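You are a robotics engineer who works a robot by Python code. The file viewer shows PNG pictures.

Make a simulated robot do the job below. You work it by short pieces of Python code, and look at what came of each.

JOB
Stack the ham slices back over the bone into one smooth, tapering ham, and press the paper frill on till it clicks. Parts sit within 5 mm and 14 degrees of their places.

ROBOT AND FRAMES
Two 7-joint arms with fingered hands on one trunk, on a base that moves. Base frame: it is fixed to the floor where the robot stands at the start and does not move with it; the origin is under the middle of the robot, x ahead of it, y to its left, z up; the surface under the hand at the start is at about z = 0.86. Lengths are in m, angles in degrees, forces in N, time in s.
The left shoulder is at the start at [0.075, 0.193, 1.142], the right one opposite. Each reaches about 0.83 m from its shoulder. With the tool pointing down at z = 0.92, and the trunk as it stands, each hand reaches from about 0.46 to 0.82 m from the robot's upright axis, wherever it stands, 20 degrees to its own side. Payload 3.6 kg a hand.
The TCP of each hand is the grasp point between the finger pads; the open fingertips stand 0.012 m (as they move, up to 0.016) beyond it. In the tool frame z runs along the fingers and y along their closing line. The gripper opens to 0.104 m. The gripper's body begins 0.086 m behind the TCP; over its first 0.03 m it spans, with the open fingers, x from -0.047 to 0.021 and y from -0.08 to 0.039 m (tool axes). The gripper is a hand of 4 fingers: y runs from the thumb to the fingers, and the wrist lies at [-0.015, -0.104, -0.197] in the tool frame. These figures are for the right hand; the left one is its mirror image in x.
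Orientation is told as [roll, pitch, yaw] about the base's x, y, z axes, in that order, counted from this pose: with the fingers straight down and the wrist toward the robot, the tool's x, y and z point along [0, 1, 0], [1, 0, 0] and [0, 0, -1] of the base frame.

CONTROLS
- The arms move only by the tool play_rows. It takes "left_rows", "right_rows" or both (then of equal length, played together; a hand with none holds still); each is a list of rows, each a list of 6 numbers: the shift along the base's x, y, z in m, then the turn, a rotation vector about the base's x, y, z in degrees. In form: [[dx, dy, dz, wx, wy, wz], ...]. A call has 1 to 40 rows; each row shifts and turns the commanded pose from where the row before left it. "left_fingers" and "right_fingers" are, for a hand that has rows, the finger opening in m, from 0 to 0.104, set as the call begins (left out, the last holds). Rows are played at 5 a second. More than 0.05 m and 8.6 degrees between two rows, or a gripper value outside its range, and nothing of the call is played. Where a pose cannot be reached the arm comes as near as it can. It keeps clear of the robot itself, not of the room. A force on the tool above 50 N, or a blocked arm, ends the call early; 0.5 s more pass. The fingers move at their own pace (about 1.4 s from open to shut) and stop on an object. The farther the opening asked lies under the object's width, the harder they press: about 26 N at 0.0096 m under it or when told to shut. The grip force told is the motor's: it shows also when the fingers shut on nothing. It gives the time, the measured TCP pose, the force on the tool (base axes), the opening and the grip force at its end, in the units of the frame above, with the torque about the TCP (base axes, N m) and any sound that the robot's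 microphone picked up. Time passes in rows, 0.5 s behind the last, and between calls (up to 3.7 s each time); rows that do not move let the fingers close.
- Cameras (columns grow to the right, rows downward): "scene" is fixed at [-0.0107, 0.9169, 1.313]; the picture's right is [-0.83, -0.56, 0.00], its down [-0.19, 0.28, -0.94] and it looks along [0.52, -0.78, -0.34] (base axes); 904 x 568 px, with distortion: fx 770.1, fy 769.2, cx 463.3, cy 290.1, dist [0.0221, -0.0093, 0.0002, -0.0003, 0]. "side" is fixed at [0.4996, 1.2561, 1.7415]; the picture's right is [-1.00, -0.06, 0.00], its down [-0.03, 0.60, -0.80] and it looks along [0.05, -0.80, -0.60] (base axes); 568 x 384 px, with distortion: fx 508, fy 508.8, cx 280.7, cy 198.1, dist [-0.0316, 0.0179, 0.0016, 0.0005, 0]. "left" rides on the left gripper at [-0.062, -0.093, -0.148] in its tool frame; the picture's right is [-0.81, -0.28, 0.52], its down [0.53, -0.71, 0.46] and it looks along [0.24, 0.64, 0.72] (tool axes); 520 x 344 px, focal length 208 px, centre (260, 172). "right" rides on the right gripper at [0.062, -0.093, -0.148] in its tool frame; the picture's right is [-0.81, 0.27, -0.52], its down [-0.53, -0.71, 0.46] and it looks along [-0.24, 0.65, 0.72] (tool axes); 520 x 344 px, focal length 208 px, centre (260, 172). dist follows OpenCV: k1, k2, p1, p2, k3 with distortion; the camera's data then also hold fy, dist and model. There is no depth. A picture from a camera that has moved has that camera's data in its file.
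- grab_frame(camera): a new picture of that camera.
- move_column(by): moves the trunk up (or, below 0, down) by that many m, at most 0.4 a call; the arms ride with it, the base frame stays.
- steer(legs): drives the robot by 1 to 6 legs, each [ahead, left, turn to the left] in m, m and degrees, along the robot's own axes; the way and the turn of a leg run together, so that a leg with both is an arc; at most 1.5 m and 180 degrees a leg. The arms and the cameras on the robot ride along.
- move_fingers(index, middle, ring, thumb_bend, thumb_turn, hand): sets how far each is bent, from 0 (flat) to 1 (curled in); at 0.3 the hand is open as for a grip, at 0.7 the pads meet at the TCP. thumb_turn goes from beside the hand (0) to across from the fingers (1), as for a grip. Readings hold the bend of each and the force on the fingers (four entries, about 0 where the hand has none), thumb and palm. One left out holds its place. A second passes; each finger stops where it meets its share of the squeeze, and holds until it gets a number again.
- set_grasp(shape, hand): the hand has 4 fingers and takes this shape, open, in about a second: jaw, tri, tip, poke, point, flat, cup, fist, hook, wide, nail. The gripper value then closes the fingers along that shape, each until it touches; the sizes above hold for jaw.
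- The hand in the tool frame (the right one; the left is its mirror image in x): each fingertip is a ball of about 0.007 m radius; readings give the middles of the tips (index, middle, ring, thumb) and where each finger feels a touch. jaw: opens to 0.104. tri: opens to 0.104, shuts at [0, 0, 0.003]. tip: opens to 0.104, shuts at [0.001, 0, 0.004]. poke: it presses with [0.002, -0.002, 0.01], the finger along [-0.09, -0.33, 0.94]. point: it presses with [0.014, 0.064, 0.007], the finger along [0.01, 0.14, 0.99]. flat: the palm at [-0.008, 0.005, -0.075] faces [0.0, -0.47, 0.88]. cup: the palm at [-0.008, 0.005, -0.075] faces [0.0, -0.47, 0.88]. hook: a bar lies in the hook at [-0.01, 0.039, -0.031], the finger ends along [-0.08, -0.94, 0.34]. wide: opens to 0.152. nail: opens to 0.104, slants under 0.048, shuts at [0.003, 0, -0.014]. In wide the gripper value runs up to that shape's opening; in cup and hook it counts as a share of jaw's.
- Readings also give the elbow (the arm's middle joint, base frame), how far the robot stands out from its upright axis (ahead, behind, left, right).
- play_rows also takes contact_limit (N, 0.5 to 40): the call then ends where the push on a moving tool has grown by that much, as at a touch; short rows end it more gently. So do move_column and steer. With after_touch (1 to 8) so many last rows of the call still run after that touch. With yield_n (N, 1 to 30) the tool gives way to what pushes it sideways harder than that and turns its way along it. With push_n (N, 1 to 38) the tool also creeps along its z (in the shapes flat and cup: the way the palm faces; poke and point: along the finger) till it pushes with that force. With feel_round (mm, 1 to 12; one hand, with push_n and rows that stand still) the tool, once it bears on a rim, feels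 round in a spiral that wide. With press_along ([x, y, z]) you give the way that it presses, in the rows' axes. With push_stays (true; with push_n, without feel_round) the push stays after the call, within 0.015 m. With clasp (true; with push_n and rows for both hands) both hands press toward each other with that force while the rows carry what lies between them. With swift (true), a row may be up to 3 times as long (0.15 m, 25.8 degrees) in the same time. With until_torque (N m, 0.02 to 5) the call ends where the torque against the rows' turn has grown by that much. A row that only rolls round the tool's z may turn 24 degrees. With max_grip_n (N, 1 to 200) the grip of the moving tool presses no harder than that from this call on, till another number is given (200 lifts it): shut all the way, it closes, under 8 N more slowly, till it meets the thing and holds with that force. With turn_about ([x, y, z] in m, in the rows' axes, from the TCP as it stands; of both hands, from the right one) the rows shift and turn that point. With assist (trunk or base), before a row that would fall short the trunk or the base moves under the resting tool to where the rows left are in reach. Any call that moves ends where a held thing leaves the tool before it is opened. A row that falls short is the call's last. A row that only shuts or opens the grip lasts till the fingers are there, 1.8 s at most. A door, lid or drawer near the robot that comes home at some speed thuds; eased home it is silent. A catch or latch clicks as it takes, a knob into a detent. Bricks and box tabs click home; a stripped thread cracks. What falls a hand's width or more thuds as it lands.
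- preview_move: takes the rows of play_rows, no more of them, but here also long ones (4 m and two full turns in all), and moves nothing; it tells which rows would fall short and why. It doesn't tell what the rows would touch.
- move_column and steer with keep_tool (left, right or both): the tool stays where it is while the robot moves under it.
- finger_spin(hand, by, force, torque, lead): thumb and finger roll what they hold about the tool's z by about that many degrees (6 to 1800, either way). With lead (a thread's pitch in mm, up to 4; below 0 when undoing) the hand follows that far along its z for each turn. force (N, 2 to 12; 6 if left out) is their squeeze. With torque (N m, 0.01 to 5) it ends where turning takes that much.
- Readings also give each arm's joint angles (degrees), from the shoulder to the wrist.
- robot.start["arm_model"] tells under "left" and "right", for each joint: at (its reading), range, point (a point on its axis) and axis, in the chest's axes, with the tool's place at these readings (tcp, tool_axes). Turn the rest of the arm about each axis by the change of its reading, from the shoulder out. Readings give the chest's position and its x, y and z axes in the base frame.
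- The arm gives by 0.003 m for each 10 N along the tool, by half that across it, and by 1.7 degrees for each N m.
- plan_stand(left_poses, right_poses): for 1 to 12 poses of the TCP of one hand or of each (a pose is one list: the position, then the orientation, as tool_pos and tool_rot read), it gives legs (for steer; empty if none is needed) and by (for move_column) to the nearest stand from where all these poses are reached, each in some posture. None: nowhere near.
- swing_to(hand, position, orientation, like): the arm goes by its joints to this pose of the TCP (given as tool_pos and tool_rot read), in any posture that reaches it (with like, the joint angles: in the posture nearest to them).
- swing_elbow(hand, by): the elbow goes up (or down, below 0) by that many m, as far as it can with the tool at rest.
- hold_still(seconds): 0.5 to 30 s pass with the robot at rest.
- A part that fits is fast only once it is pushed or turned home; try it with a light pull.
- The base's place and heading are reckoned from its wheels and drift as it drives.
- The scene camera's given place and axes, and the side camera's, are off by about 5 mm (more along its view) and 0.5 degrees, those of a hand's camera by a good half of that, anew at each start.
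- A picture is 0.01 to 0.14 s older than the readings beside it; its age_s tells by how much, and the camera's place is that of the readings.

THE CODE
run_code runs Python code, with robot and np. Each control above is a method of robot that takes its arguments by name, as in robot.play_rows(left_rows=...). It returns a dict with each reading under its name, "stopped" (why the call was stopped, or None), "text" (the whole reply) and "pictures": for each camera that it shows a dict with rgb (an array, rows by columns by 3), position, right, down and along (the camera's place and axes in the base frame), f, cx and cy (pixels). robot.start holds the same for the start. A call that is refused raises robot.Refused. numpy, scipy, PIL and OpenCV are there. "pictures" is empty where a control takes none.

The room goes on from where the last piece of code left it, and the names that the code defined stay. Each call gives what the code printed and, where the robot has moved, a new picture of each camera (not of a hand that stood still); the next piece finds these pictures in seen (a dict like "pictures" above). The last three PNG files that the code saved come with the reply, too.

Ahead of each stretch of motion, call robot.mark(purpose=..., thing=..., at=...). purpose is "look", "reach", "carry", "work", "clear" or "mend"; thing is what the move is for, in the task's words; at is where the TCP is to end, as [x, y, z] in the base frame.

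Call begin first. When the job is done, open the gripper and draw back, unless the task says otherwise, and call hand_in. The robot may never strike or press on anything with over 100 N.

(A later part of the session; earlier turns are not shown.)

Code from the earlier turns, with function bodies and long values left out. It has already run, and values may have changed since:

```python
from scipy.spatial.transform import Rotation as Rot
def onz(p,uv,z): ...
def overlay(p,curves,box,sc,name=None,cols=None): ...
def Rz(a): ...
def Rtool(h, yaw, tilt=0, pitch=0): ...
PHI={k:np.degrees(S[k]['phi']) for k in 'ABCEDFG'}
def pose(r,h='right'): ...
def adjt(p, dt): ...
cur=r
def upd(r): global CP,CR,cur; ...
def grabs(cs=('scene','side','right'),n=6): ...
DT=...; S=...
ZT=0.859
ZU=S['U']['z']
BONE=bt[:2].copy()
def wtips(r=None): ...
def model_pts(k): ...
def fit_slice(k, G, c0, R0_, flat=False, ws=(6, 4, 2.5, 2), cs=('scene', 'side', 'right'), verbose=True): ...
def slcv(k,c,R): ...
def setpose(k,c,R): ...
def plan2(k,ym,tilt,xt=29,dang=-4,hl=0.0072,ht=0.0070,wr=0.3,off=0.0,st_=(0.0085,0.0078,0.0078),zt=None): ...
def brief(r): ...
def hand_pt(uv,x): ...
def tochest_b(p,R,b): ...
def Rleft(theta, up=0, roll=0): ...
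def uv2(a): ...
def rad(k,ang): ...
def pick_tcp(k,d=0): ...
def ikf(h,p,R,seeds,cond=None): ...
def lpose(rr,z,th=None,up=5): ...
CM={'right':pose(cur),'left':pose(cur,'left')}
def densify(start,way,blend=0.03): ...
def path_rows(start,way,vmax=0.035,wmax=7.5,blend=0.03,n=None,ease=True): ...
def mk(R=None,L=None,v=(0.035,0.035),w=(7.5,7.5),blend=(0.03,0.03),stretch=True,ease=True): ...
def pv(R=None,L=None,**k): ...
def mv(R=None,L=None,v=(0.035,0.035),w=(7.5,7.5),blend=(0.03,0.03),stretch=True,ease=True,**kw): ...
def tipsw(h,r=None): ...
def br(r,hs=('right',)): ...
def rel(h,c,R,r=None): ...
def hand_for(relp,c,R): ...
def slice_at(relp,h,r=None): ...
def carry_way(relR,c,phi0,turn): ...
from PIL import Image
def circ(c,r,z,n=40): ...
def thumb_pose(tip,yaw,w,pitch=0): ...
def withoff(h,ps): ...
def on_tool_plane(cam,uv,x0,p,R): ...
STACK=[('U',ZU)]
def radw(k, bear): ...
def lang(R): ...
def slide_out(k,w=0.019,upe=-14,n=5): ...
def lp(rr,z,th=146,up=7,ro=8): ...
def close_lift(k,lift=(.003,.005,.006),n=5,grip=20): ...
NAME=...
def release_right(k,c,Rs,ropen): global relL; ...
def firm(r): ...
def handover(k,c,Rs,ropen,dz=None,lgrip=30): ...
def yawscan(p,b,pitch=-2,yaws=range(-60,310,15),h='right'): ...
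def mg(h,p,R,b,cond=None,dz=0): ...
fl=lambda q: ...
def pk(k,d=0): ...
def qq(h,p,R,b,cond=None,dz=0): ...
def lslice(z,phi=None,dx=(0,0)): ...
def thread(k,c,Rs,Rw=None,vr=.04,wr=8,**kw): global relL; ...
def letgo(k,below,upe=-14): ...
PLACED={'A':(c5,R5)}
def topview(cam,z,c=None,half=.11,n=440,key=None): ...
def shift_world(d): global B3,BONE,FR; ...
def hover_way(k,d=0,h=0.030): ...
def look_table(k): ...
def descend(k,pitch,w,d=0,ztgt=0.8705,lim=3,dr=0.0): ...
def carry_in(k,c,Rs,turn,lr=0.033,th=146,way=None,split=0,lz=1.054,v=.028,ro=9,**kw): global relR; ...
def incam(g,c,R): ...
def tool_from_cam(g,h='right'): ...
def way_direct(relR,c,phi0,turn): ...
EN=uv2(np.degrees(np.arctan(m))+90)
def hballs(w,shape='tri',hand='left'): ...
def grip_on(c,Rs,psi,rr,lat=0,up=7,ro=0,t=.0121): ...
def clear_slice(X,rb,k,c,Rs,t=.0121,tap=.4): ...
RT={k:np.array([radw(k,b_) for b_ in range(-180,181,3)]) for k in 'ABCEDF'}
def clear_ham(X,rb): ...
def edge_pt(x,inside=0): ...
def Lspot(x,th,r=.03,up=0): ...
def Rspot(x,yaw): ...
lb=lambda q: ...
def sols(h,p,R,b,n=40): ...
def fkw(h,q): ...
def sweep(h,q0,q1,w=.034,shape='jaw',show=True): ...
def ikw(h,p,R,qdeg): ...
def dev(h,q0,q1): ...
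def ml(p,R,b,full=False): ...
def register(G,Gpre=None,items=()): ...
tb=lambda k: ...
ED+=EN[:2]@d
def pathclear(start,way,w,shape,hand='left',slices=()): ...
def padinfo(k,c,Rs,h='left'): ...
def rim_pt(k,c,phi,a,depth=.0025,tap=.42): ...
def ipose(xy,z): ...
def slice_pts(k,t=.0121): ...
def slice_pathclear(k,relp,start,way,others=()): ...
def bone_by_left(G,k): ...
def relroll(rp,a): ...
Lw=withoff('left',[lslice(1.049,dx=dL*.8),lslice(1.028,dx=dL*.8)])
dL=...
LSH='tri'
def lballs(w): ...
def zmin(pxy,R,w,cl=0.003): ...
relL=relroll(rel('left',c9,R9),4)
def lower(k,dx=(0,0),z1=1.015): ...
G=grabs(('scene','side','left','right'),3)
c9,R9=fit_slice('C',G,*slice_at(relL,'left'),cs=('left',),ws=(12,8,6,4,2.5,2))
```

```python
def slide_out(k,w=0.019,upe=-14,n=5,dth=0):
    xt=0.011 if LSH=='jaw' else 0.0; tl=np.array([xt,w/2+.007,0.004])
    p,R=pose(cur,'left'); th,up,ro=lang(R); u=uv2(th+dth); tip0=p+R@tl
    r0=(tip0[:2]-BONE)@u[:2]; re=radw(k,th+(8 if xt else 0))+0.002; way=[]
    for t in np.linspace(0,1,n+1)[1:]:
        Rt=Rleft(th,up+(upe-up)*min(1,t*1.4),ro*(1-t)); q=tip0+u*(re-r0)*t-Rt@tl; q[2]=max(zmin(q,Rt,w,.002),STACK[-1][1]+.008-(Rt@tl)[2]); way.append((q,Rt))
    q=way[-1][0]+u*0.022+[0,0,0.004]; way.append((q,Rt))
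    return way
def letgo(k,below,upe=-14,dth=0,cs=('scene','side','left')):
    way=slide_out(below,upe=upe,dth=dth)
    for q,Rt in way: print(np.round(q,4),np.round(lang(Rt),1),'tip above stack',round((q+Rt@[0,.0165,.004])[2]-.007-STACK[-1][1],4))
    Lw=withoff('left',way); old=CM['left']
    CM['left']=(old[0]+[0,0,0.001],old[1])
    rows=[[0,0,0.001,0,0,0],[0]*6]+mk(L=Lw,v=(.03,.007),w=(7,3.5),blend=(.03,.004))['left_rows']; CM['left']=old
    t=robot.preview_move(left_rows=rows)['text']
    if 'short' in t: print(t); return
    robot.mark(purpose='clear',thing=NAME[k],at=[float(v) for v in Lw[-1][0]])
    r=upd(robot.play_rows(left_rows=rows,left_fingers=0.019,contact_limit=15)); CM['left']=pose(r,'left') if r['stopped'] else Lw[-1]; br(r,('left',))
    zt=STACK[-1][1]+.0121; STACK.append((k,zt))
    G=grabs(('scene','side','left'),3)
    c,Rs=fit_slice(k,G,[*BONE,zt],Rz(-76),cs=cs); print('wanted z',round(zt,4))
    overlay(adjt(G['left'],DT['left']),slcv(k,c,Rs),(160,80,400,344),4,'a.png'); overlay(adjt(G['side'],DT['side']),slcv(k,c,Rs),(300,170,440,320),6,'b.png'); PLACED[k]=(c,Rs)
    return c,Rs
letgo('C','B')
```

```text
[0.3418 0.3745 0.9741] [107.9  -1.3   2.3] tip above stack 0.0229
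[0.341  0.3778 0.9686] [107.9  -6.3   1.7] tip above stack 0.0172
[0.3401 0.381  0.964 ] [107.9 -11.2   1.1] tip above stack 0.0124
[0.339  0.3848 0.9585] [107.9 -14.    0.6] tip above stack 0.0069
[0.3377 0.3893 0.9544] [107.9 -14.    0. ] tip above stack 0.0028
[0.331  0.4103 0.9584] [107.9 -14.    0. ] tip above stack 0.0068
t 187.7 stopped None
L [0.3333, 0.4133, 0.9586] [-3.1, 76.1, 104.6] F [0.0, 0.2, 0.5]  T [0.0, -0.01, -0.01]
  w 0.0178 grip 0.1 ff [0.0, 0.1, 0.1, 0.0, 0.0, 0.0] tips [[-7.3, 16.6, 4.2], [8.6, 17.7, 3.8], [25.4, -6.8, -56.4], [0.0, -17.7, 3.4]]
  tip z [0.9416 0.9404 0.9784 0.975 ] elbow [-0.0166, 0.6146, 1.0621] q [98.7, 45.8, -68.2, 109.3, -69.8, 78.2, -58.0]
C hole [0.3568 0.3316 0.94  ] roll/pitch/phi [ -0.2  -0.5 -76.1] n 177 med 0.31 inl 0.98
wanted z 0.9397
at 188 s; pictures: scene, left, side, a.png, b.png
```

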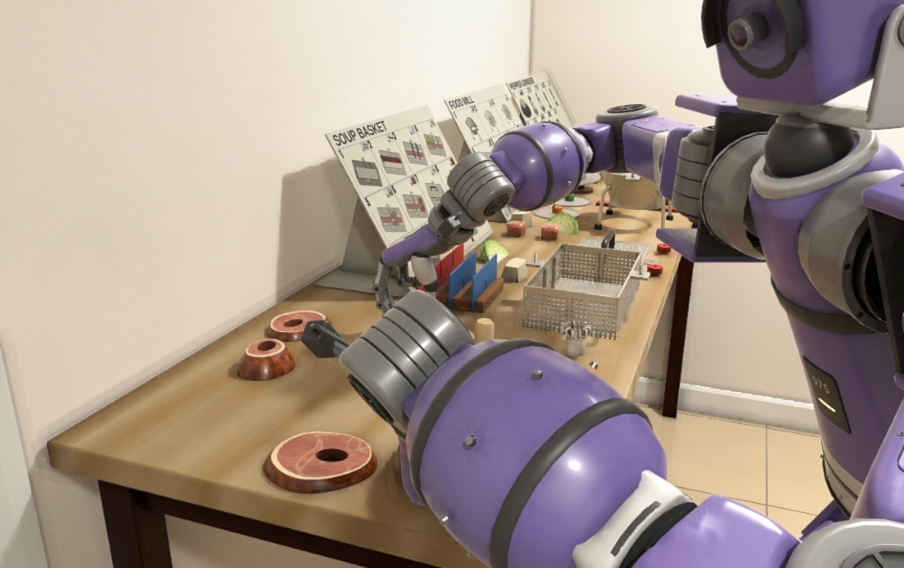

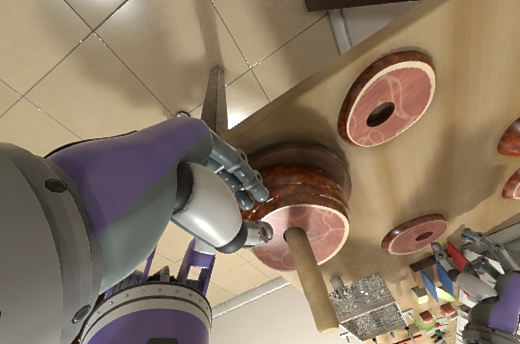

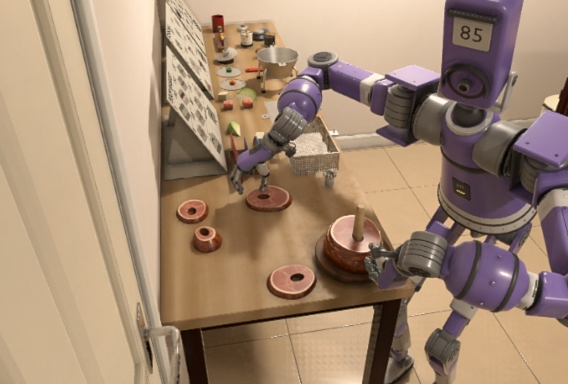

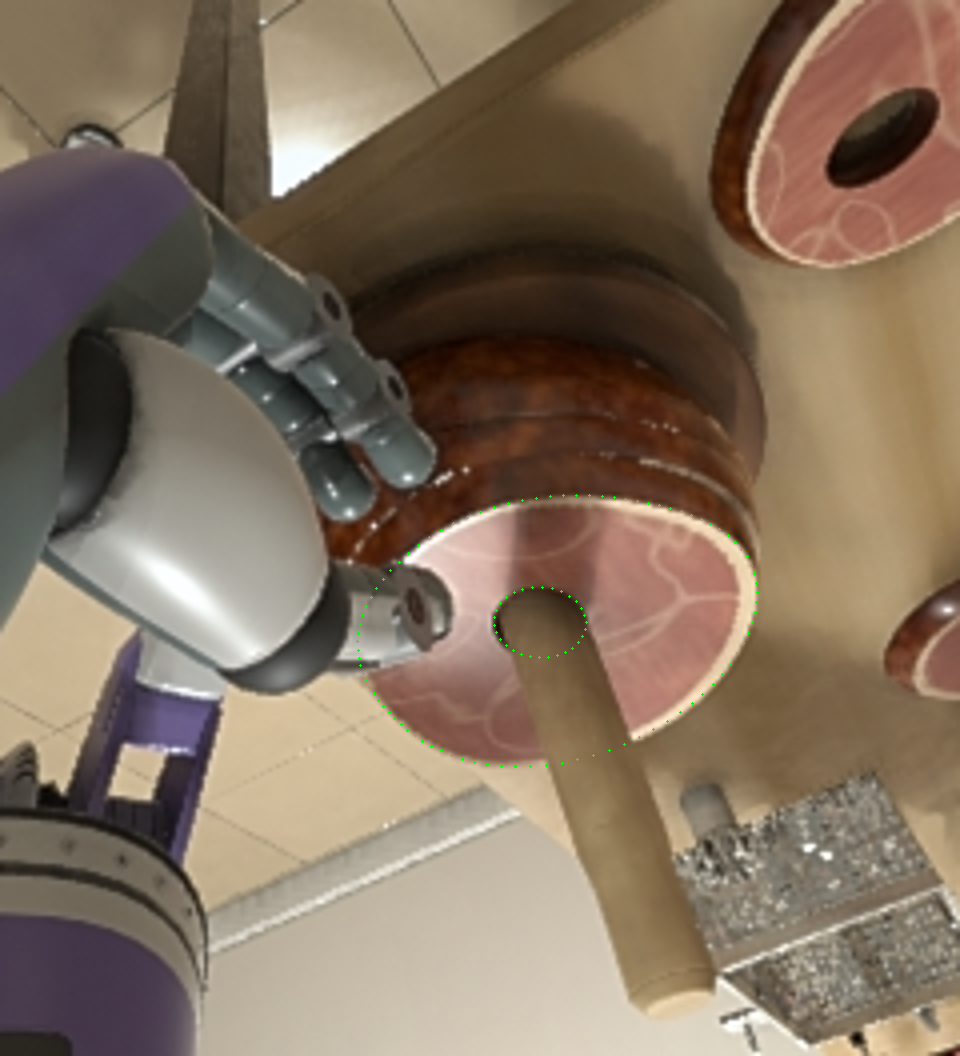

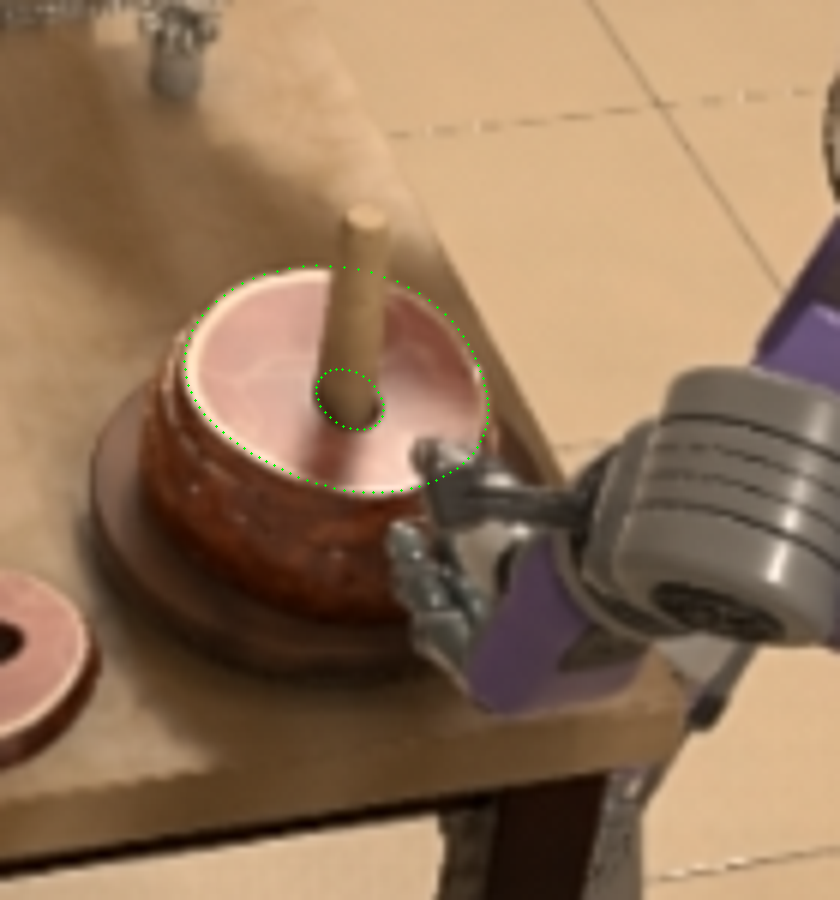

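```python
G=look_table('E')
def outline(k,c,phi,s=1.0,t=.0121,tap=.45):
    Xo,_=model_pts(k); r_=np.linalg.norm(Xo[:,:2],axis=1,keepdims=True); Xb=Xo*(1+t*tap*r_/r_.mean()/r_)
    return (Xb@Rz(phi).T)[:,:2]+np.array(c[:2])
def gap(P,k):
    Q=outline(k,S[k]['c'],PHI[k],t=.026 if k=='G' else .0121,tap=.52); return np.linalg.norm(P[:,None]-Q[None],axis=2).min()
def slide_track(k,pts,others):
    # pts: (x,y,phi)
    pts=np.array(pts,float); o={}
    for a,b_ in zip(pts[:-1],pts[1:]):
        for t in np.linspace(0,1,12):
            p=a+(b_-a)*t; P=outline(k,p[:2],p[2])
            for kk in others: o[kk]=min(o.get(kk,999),round(gap(P,kk)*1e3))
            o['board']=min(o.get('board',999),round((np.linalg.norm(P-[.364,.315],axis=1).min()-.103)*1e3))
    return o
eE=edge_pt(.618,.007); print(eE)
trk=[(*S['E']['c'],PHI['E']),(.628,.25,PHI['E']+55),(.64,.42,285),(eE[0],eE[1],292)]
print(slide_track('E',trk,'DGF'))
cE=np.array([eE[0],eE[1],.8712]); RE=Rz(292)
def edge_grip(k,c,Rs,th,pa,inset,up=3):
    R=Rleft(th,up); p=c+Rs@(uv2(pa)*(rad(k,pa+PHI[k])-inset))+[0,0,-.006]-R@[0,0,.0035]; return p,R
for pa in (205,212,220):
  for inset in (.013,.017):
    p,R=edge_grip('E',cE,RE,145,pa,inset); hb=hballs(.026); X=p+hb[:,:3]@R.T
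    pr,Rr=cE+uv2(112)*.033+[0,0,.002],Rtool('right',112,0,-1); hr=hballs(.03,'tri','right'); Y=pr+hr[:,:3]@Rr.T
    dm=(np.linalg.norm(X[:,None]-Y[None],axis=2)-hb[:,3][:,None]-hr[:,3][None]).min()
    print(pa,inset,np.round(p,3),'table',round(clear_ham(X,hb[:,3])['table']*1e3,1),'right hand',round(dm*1e3,1),ml(p,R,cur['robot x, y, heading'],True))
```

```text
E hole [0.6037 0.0964 0.8711] roll/pitch/phi [  -0.     0.  -169.3] n 96 med 0.2 inl 0.88
was [0.6063 0.0957] -173.14421687476246
E hole [0.6041 0.0963 0.8703] roll/pitch/phi [   0.3    0.3 -169.2] n 93 med 0.19 inl 0.89
[0.6197 0.5015 0.    ]
{'D': 1, 'G': 1, 'F': 76, 'board': 97}
205 0.013 [0.591 0.528 0.865] table 8.7 right hand 6.0 ([92.0, 9.0, -62.0, 41.0, -72.0, 55.0, -73.0], 32)
205 0.017 [0.594 0.525 0.865] table 5.3 right hand 6.1 ([92.0, 9.0, -62.0, 41.0, -72.0, 55.0, -73.0], 31)
212 0.013 [0.588 0.524 0.865] table 6.1 right hand 10.2 ([92.0, 10.0, -62.0, 44.0, -73.0, 55.0, -71.0], 33)
212 0.017 [0.591 0.522 0.865] table 3.0 right hand 9.8 ([92.0, 10.0, -62.0, 43.0, -73.0, 54.0, -71.0], 32)
220 0.013 [0.586 0.52  0.865] table 2.6 right hand 15.0 ([91.0, 12.0, -63.0, 47.0, -73.0, 54.0, -69.0], 34)
220 0.017 [0.589 0.518 0.865] table -0.1 right hand 12.2 ([91.0, 11.0, -63.0, 46.0, -73.0, 54.0, -70.0], 33)
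at 188 s; pictures: b.png
```

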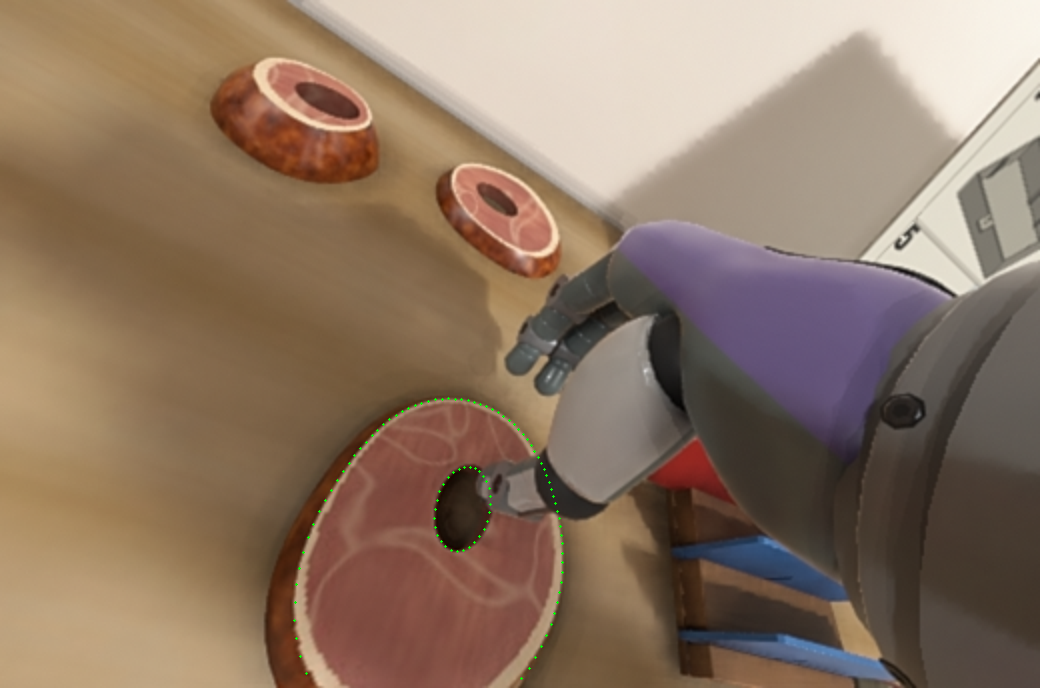

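```python
PHI['E']%=360
best=[]
for x1 in (.595,.605,.615):
  for x2 in (.63,.64,.65):
    for xe in (.622,.628):
      e=edge_pt(xe,.007); trk=[(*S['E']['c'],PHI['E']),(x1,.30,262),(x2,.43,282),(e[0],e[1],292)]
      o=slide_track('E',trk,'DG'); best.append((min(o['D'],o['G']),x1,x2,xe,o))
for x in sorted(best,key=lambda x:-x[0])[:6]: print(x)
for xe in (.622,.628):
    e=edge_pt(xe,.007); print(xe,gap(outline('E',e,292),'D'),ml(*edge_grip('E',e+[0,0,.8712],RE,145,208,.014),cur['robot x, y, heading'],True))
```

```text
(18, 0.615, 0.65, 0.622, {'D': 18, 'G': 19, 'board': 90})
(18, 0.615, 0.65, 0.628, {'D': 18, 'G': 19, 'board': 90})
(14, 0.605, 0.65, 0.622, {'D': 14, 'G': 26, 'board': 80})
(14, 0.605, 0.65, 0.628, {'D': 14, 'G': 26, 'board': 80})
(11, 0.595, 0.65, 0.622, {'D': 11, 'G': 31, 'board': 70})
(11, 0.595, 0.65, 0.628, {'D': 11, 'G': 31, 'board': 70})
0.622 0.022688381172062486 ([93.0, 8.0, -62.0, 40.0, -72.0, 55.0, -73.0], 31)
0.628 0.028488417478383047 ([94.0, 6.0, -61.0, 35.0, -71.0, 56.0, -75.0], 28)
at 188 s; pictures: none, as the robot has not moved
```

```python
r=descend('E',-1.5,0.042,d=-3)
```

```text
target [0.6362 0.1008 0.869 ]
t 190.0 stopped stopped in row 9 (right hand): the force on the tool changed by as much as was asked; the commanded pose now lies on the row's line, as far along as the tool got
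R [0.6372, 0.1014, 0.8735] [0.3, -1.4, 7.9] F [-0.7, 0.3, -0.5]  T [0.01, 0.0, 0.02]
  w 0.0412 grip 0.0 ff [0.1, 0.0, 0.1, 0.1, 0.3, 0.1] tips [[9.0, 28.6, 3.7], [-8.5, 28.1, 3.9], [-25.8, -7.2, -55.4], [0.5, -28.6, 3.2]]
  tip z [0.8705 0.8702 0.9286 0.8696] elbow [0.447, -0.1965, 1.1299] q [119.7, 97.4, -104.6, 130.2, 41.2, -68.5, 81.9]
at 190 s; pictures: scene, right, side
```

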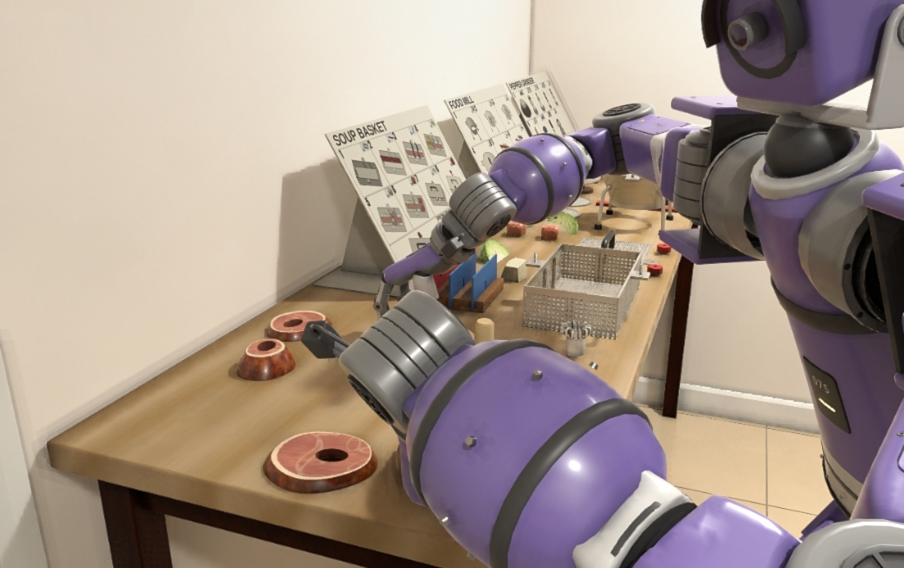

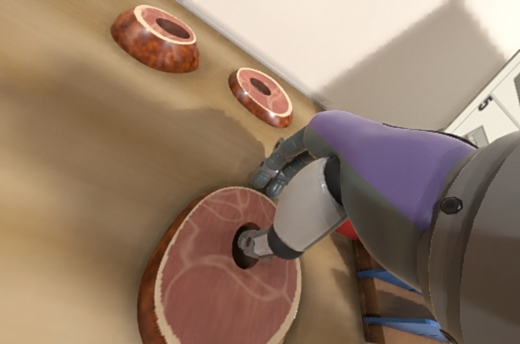

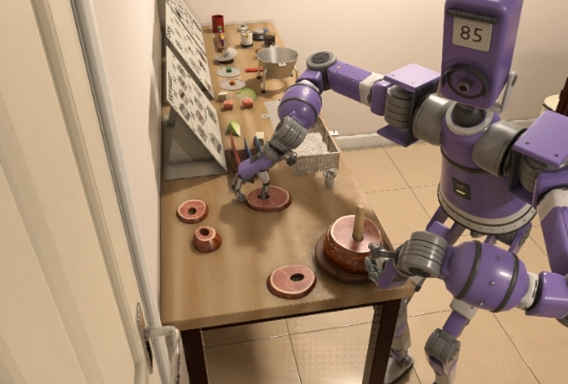

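```python
eE=edge_pt(.614,.007); cE=eE+[0,0,.8712]
pe,Re_=edge_grip('E',cE,Rz(292),145,208,.014)
waitL=(pe+uv2(130)*.06,Re_)
Lw=[(np.array([.345,.49,.955]),Rleft(116,-10)),(np.array([.46,.575,.90]),Rleft(138,0)),waitL]
print(pathclear(CM['left'],Lw,.026,'tri',slices=[('D',*tb('D'))]))
rows=mk(L=Lw,v=(.03,.035),w=(7,7),blend=(.03,.05))['left_rows']; print(len(rows))
t=robot.preview_move(left_rows=rows)['text']; print([l for l in t.split('\n') if 'fingertips' not in l])
if 'short' not in t:
    robot.mark(purpose='reach',thing=NAME['E'],at=[float(v) for v in CM['right'][0]])
    r=upd(robot.play_rows(left_rows=rows,right_rows=[[0]*6]*len(rows),right_fingers=0.0,left_fingers=.028,max_grip_n=5)); CM['left']=waitL; br(r,('right','left'))
    G=look_table('E'); PHI['E']%=360
```

```text
{'bone': 52.3, 'stack': 21.0, 'board': 45.1, 'table': 53.0, 'D': 90.6}
11
['every row is in reach']
t 192.9 stopped None
R [0.6367, 0.1006, 0.8742] [0.2, -1.4, 7.8] F [-0.5, 0.7, 1.3]  T [-0.01, 0.01, -0.01]
  w 0.0247 grip 5.6 ff [2.6, 2.3, 0.0, 0.1, 5.0, 0.0] tips [[9.8, 19.1, 3.9], [-9.6, 18.1, 3.8], [-23.9, -6.0, -63.7], [-0.2, -22.8, 3.1]]
  touch [[8.6, 13.8, 5.8], [-7.1, 14.1, 7.3], None, [-1.0, -16.8, 3.8]]
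  tip z [0.8708 0.8708 0.9377 0.8705] elbow [0.447, -0.1965, 1.1299] q [119.6, 97.6, -104.6, 130.4, 41.0, -68.6, 82.0]
L [0.5483, 0.5741, 0.8631] [-172.8, 87.1, -27.8] F [0.2, -0.7, -0.1]  T [0.0, -0.05, -0.01]
  w 0.0263 grip 0.0 ff [0.0, 0.0, 0.0, 0.1, 0.1, 0.0] tips [[-7.9, 20.4, 3.0], [8.6, 21.3, 3.9], [25.4, -6.8, -56.4], [0.4, -21.8, 3.2]]
  tip z [0.8429 0.842  0.8669 0.885 ] elbow [0.1183, 0.5483, 1.0059] q [92.2, 16.6, -61.5, 44.1, -68.4, 58.9, -76.2]
E hole [0.6013 0.0944 0.8711] roll/pitch/phi [   0.     0.  -168.9] n 87 med 0.19 inl 0.89
was [0.6037 0.0964] 190.73584654059138
E hole [0.6011 0.0944 0.8713] roll/pitch/phi [   0.5    0.4 -169.1] n 85 med 0.17 inl 0.91
at 193 s; pictures: scene, right, left, side, b.png
```

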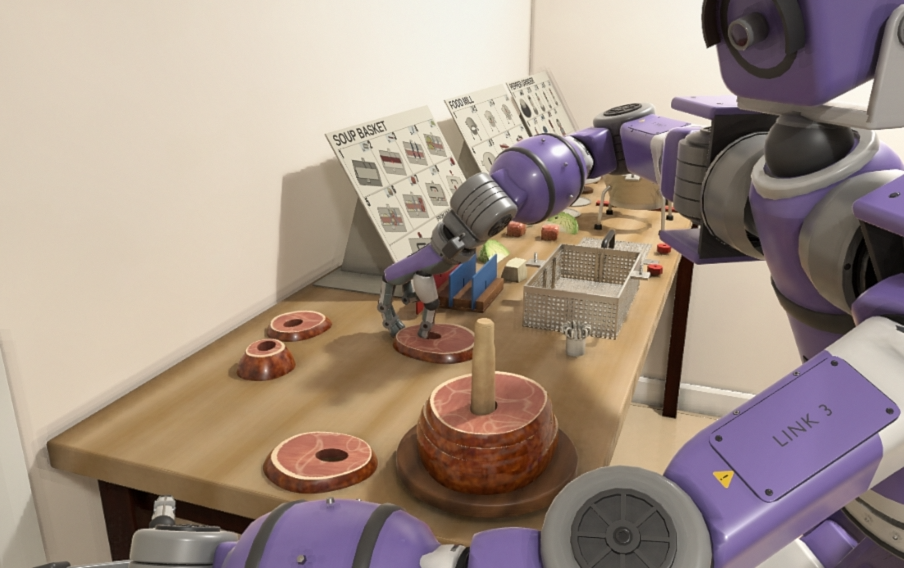

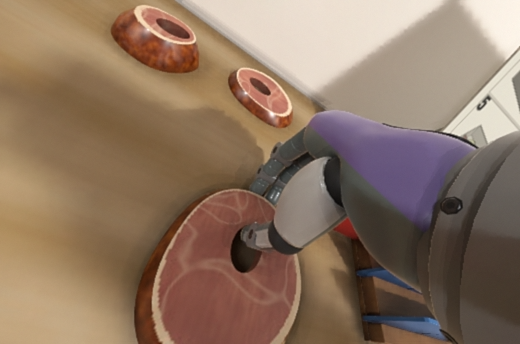

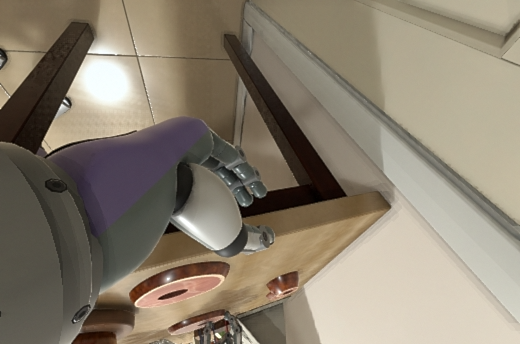

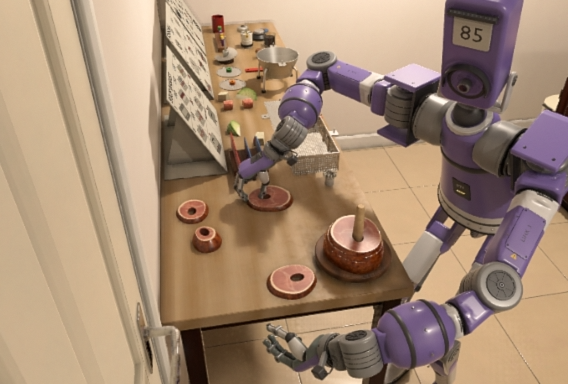

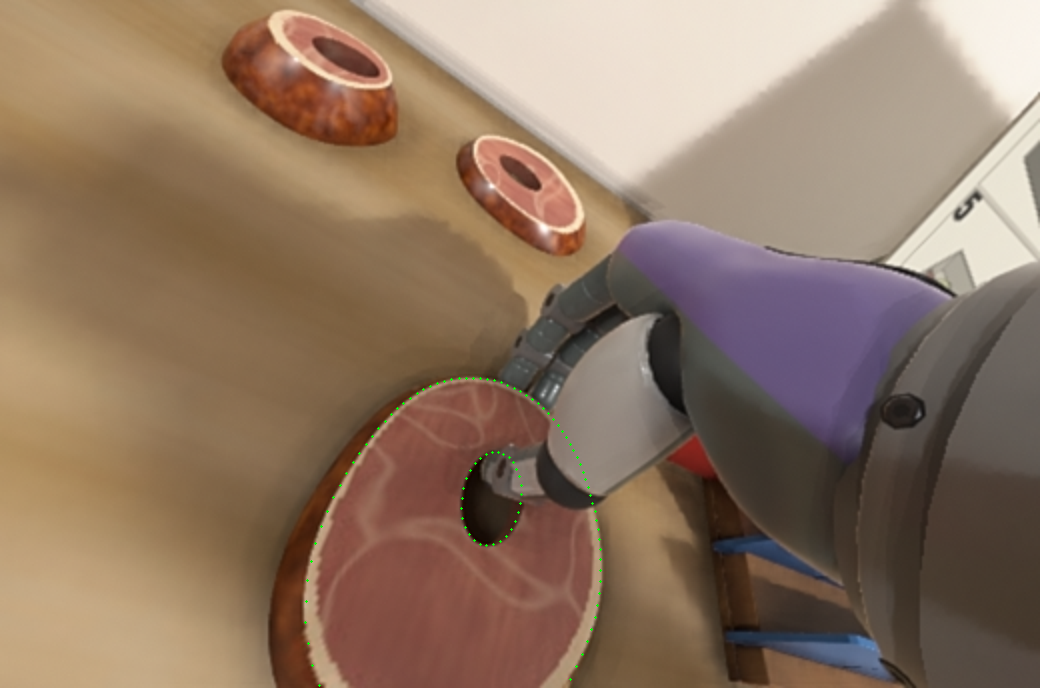

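```python
def slide(k,pts,v=.022,w=6,dz=0.0,go=True,**kw):
    c,Rs=tb(k); rl=rel('right',c,Rs)
    Rw=withoff('right',[hand_for(rl,np.array([x,y,c[2]+dz]),Rz(ph)) for x,y,ph in pts])
    if not pv(R=Rw,v=(v,.03),w=(w,6),blend=(.04,.03)) or not go: return
    robot.mark(purpose='carry',thing=NAME[k]+' (slide it to the table edge)',at=[float(v) for v in Rw[-1][0]])
    r=mv(R=Rw,v=(v,.03),w=(w,6),blend=(.04,.03),**kw); br(r)
    c,Rs=slice_at(rl,'right'); print('pred',c,np.degrees(np.arctan2(Rs[1,0],Rs[0,0])))
    G=grabs(('scene','side','right','left'),3)
    c,Rs=fit_slice(k,G,[c[0],c[1],S[k]['z']],Rz(np.degrees(np.arctan2(Rs[1,0],Rs[0,0]))),flat=True,cs=('right',),ws=(10,6,4,2.5,2)); fit_slice(k,G,c,Rs,cs=('right',))
    c2,R2=fit_slice(k,G,c,Rs,flat=True,cs=('scene','side'))
    overlay(adjt(G['right'],DT['right']),slcv(k,c,Rs),(0,0,520,344),2,'b.png'); setpose(k,c,Rs); PHI[k]%=360
    print('inside edge: right cam',round((ED-c[:2]@EN[:2])*1e3,1),'fixed',round((ED-c2[:2]@EN[:2])*1e3,1))
    return G
G=slide('E',[(.606,.19,226),(.615,.30,262),(.646,.425,284)],dz=-.0003)
```

```text
rows 19 | ['every row is in reach']
t 197.0 stopped None
R [0.637, 0.4619, 0.8723] [0.3, -1.5, 100.9] F [-1.3, -0.3, 2.2]  T [0.06, 0.04, 0.02]
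  w 0.0256 grip 5.3 ff [3.0, 2.4, 0.0, 0.0, 5.7, 0.0] tips [[8.5, 18.2, 3.6], [-9.6, 18.1, 3.8], [-23.9, -6.0, -63.7], [0.6, -23.1, 2.8]]
  touch [[8.5, 13.8, 6.0], [-7.0, 13.4, 7.5], None, [1.2, -18.3, 3.0]]
  tip z [0.8692 0.8689 0.9357 0.8689] elbow [0.5411, 0.1007, 1.1089] q [113.9, 36.6, -92.3, 59.8, 114.7, -51.6, -43.8]
pred [0.6451 0.4269 0.8692] -75.76956030127936
E hole [0.6446 0.4246 0.8711] roll/pitch/phi [ -0.    0.  -76.3] n 85 med 0.19 inl 0.93
E hole [0.6447 0.4246 0.8709] roll/pitch/phi [  0.2   0.6 -76.1] n 82 med 0.15 inl 0.93
E hole [0.6445 0.4244 0.8711] roll/pitch/phi [ -0.    0.  -76.5] n 158 med 0.15 inl 0.91
inside edge: right cam 87.6 fixed 87.8
at 197 s; pictures: scene, right, side, b.png
```

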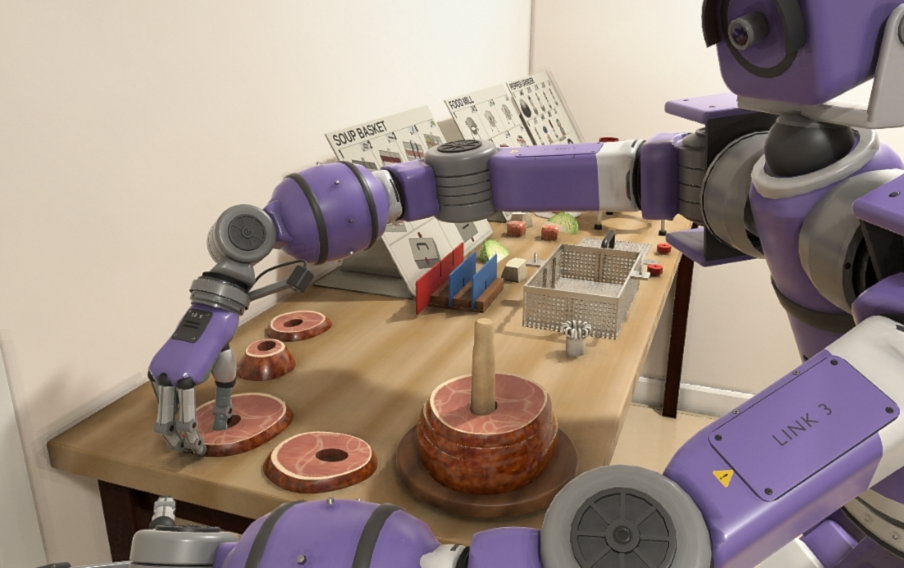

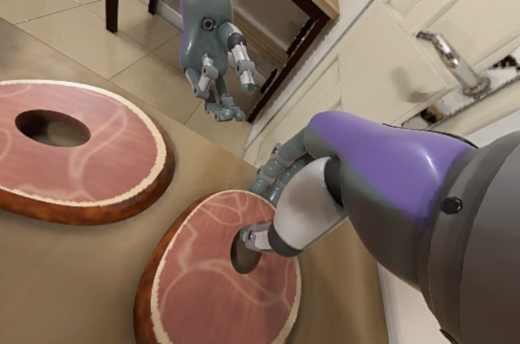

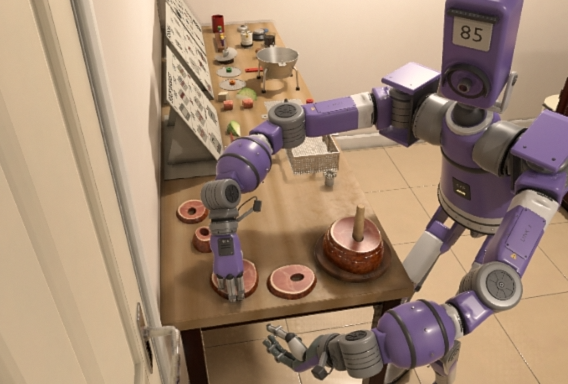

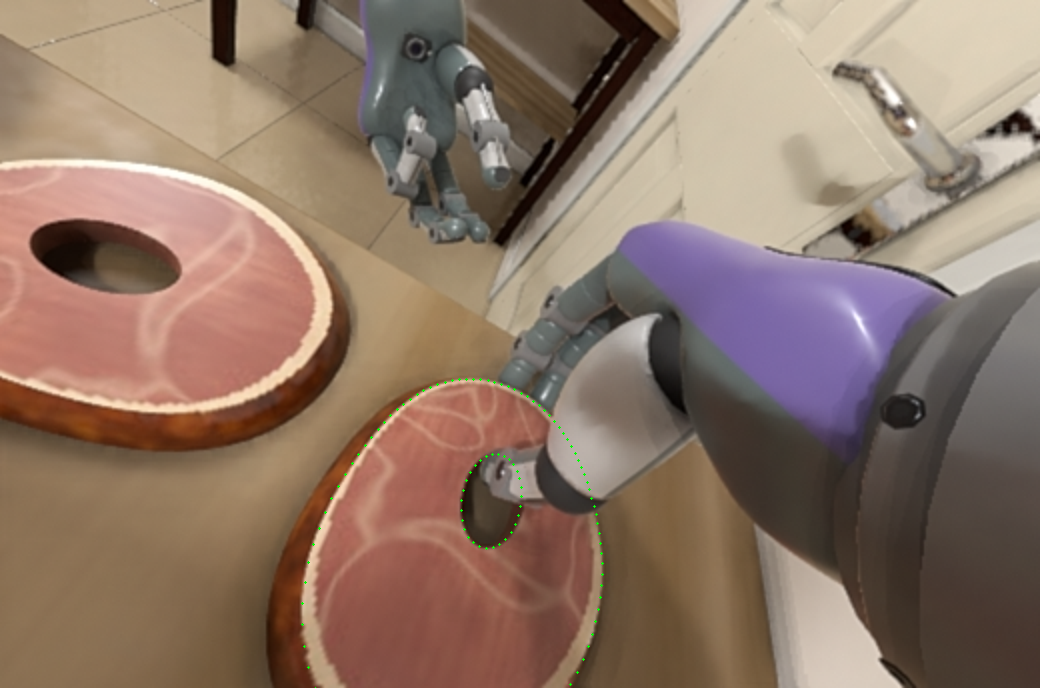

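```python
Cr=adjt(G['right'],DT['right'])
X=onz(Cr,(np.array([(10,40),(220,162),(372,247),(480,315)])+.5)/2-.5,ZT); print('edge by right cam, mm outside my line',np.round((X[:,:2]@EN[:2]-ED)*1e3,1))
def tow(k,e,phi,w,v=.012):
    # thumb pad pulls at the short-end wall of the hole
    c,Rs=tb(k); th=tipsw('right')[3]; off=(th-c)[:2]; ro=np.linalg.norm(off)+.0015; print('thumb from hole centre',ro)
    R=Rtool('right',phi+180,0,-1.5); p0,R0_=pose(cur,'right')
    pend=np.array([*(e[:2]+uv2(phi+180)[:2]*ro),0])-R@[0,-(w/2+.0078),.003]; pend[2]=p0[2]+.001
    pm=p0+(pend-p0)*.45; pm[2]=pend[2]
    Rw=withoff('right',[(pm,R),(pend,R)])
    rows=[[0]*6]+mk(R=Rw,v=(v,.03),w=(4,6),blend=(.01,.03))['right_rows']
    t=robot.preview_move(right_rows=rows)['text']
    if 'short' in t: print(t); return
    robot.mark(purpose='carry',thing=NAME[k]+' (slide it to the table edge)',at=[float(x) for x in Rw[-1][0]])
    r=upd(robot.play_rows(right_rows=rows,right_fingers=w)); CM['right']=Rw[-1]; br(r)
    G=grabs(('scene','side','right','left'),3)
    c,Rs=fit_slice(k,G,[e[0],e[1],S[k]['z']],Rz(phi),flat=True,cs=('right',),ws=(10,6,4,2.5,2)); fit_slice(k,G,c,Rs,cs=('right',))
    c2,R2=fit_slice(k,G,c,Rs,flat=True,cs=('scene','side')); c3,R3=fit_slice(k,G,c,Rs,flat=True,cs=('left',))
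    overlay(adjt(G['right'],DT['right']),slcv(k,c,Rs),(0,0,520,344),2,'b.png'); overlay(adjt(G['left'],DT['left']),slcv(k,c,Rs)+[np.array([edge_pt(x)+[0,0,ZT] for x in np.arange(.4,.78,.01)])],(160,140,420,344),4,'a.png'); setpose(k,c,Rs); PHI[k]%=360
    print('inside edge: right cam',round((ED-c[:2]@EN[:2])*1e3,1),'fixed',round((ED-c2[:2]@EN[:2])*1e3,1),'left',round((ED-c3[:2]@EN[:2])*1e3,1))
    return G
```

```text
edge by right cam, mm outside my line [0.1 1.  3.6 1.2]
at 197 s; pictures: none, as the robot has not moved
```

```python
G=tow('E',edge_pt(.613,.006),292,.036)
```

```text
thumb from hole centre 0.016583700697267507
t 200.3 stopped None
R [0.5974, 0.5406, 0.8744] [0.0, -1.3, 111.6] F [-0.1, 0.5, -0.9]  T [-0.03, 0.02, -0.02]
  w 0.0375 grip 0.0 ff [0.0, 0.0, 0.0, 0.1, 0.4, 0.0] tips [[8.8, 24.8, 4.0], [-8.5, 24.1, 3.6], [-25.1, -5.8, -61.5], [1.5, -27.7, 2.9]]
  touch [None, None, None, [2.2, -19.4, 3.1]]
  tip z [0.871  0.8713 0.9358 0.8709] elbow [0.4963, 0.2041, 1.0973] q [112.5, 16.9, -86.4, 35.6, 116.6, -61.2, -58.4]
E hole [0.6125 0.5026 0.8711] roll/pitch/phi [ -0.    0.  -66.9] n 67 med 0.19 inl 0.88
E hole [0.6125 0.5028 0.8704] roll/pitch/phi [  0.4   0.7 -66.6] n 65 med 0.19 inl 0.89
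E hole [0.6128 0.5038 0.8711] roll/pitch/phi [ -0.   0. -67.] n 155 med 0.2 inl 0.92
E hole [0.6155 0.4942 0.8711] roll/pitch/phi [ -0.   -0.  -71.5] n 53 med 0.38 inl 0.85
inside edge: right cam 4.2 fixed 3.1 left 13.1
at 200 s; pictures: scene, right, side, b.png, a.png
```

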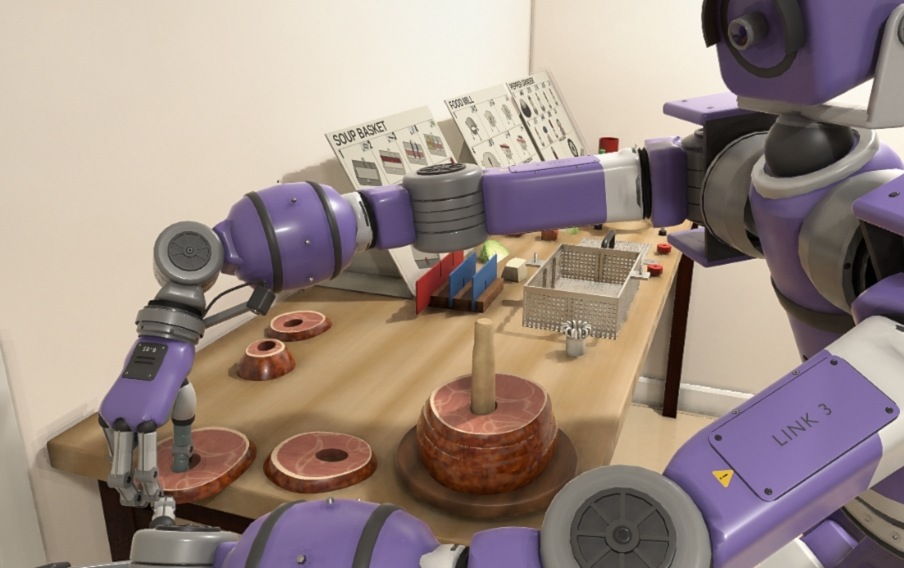

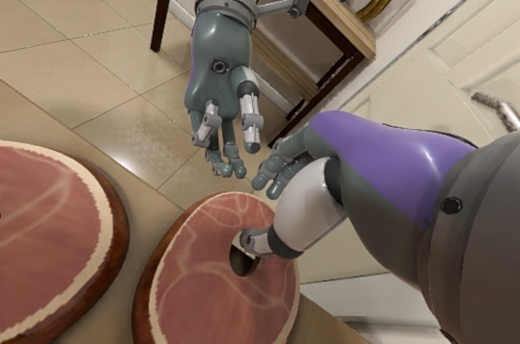

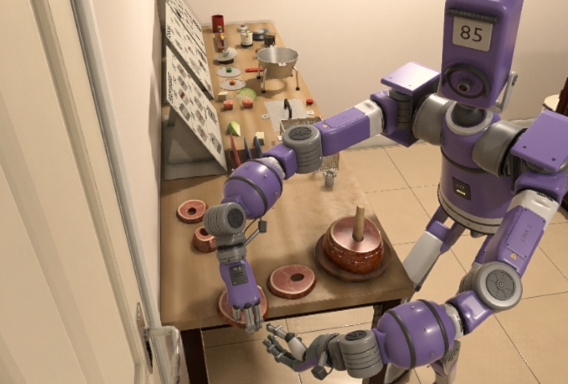

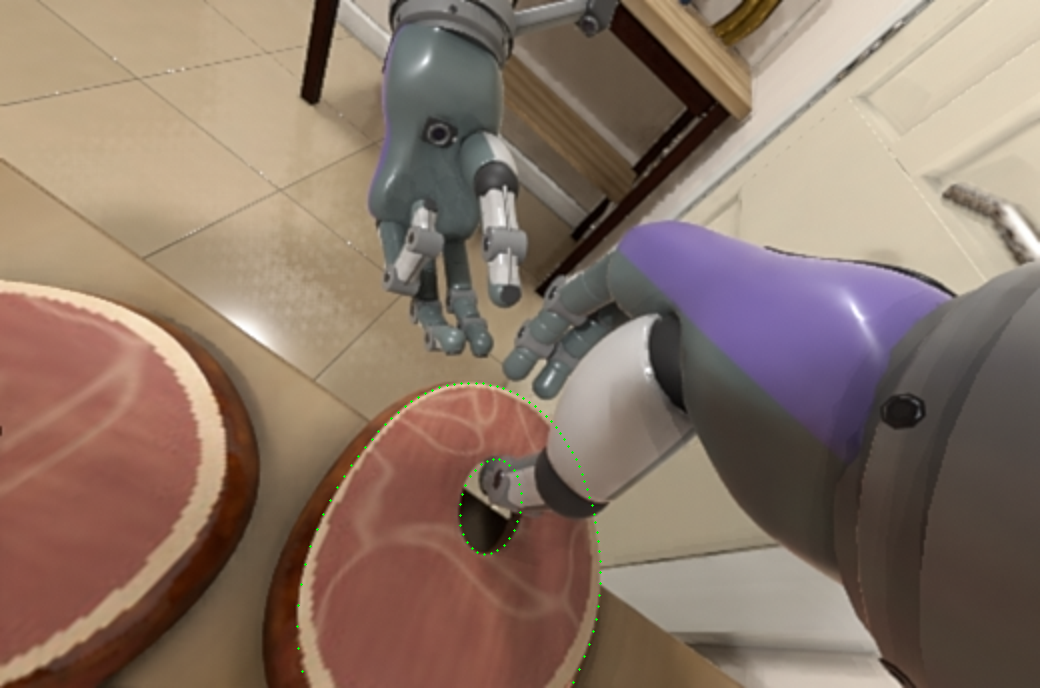

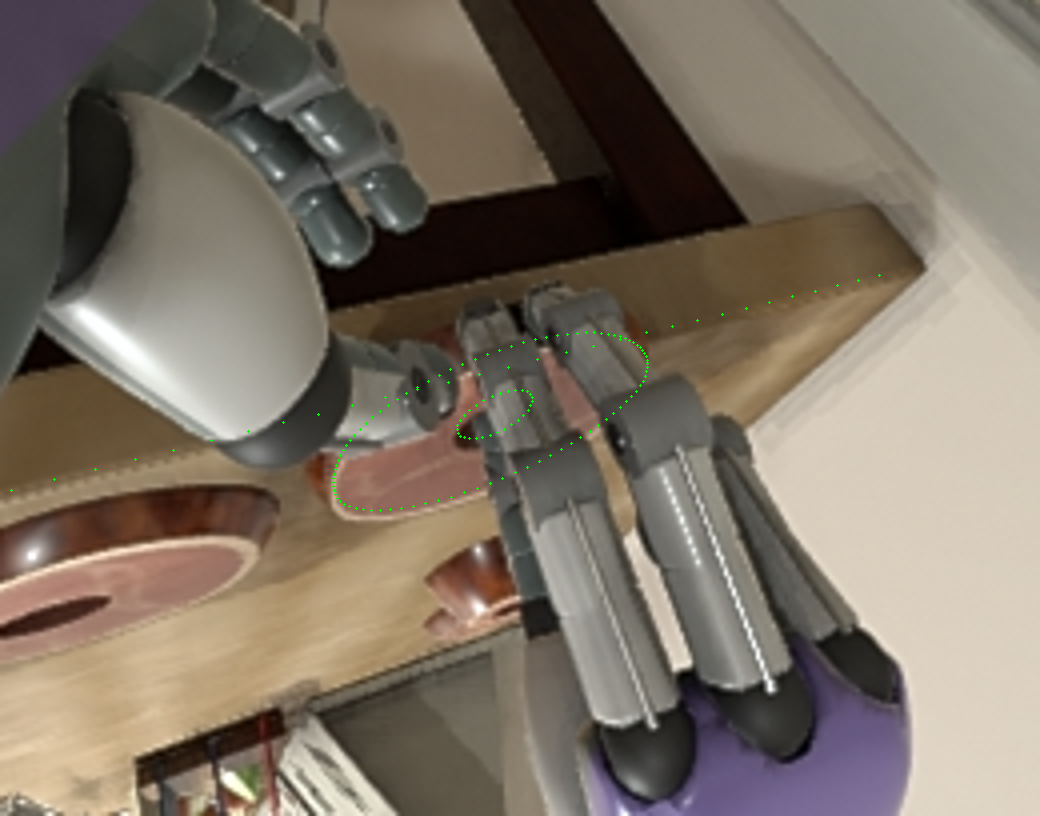

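```python
tp=[x[None] for x in tipsw('left')]
a=overlay(adjt(G['right'],DT['right']),tp,(190,110,290,200),8); b_=overlay(adjt(G['side'],DT['side']),tp,(255,310,305,355),16)
Image.fromarray(np.hstack([a,b_])).save('a.png')
c,Rs=tb('E'); pe,Re_=edge_grip('E',c,Rs,145,210,.015)
Lw=[(pe+uv2(140)*.03,Re_),(pe,Re_)]
def handgap(start,way,w):
    pr,Rr=pose(cur,'right'); hr=hballs(cur['right_gripper_width'],'tri','right'); Y=pr+hr[:,:3]@Rr.T; hb=hballs(w,LSH); P_,RR_=densify(start,way,.01); m=9
    for p,R in list(zip(P_,RR_))[::max(1,len(P_)//20)]+[(P_[-1],RR_[-1])]:
        X=p+hb[:,:3]@R.as_matrix().T; m=min(m,(np.linalg.norm(X[:,None]-Y[None],axis=2)-hb[:,3][:,None]-hr[:,3][None]).min())
    return round(m*1e3,1)
print(pe,pathclear(CM['left'],Lw,.027,'tri',slices=[('E',c,Rs)]),handgap(CM['left'],Lw,.027))
```

```text
[0.5829 0.5247 0.8649] {'bone': 222.8, 'stack': 177.1, 'board': 143.7, 'table': 7.7, 'E': 7.3} 8.5
at 200 s; pictures: a.png
```

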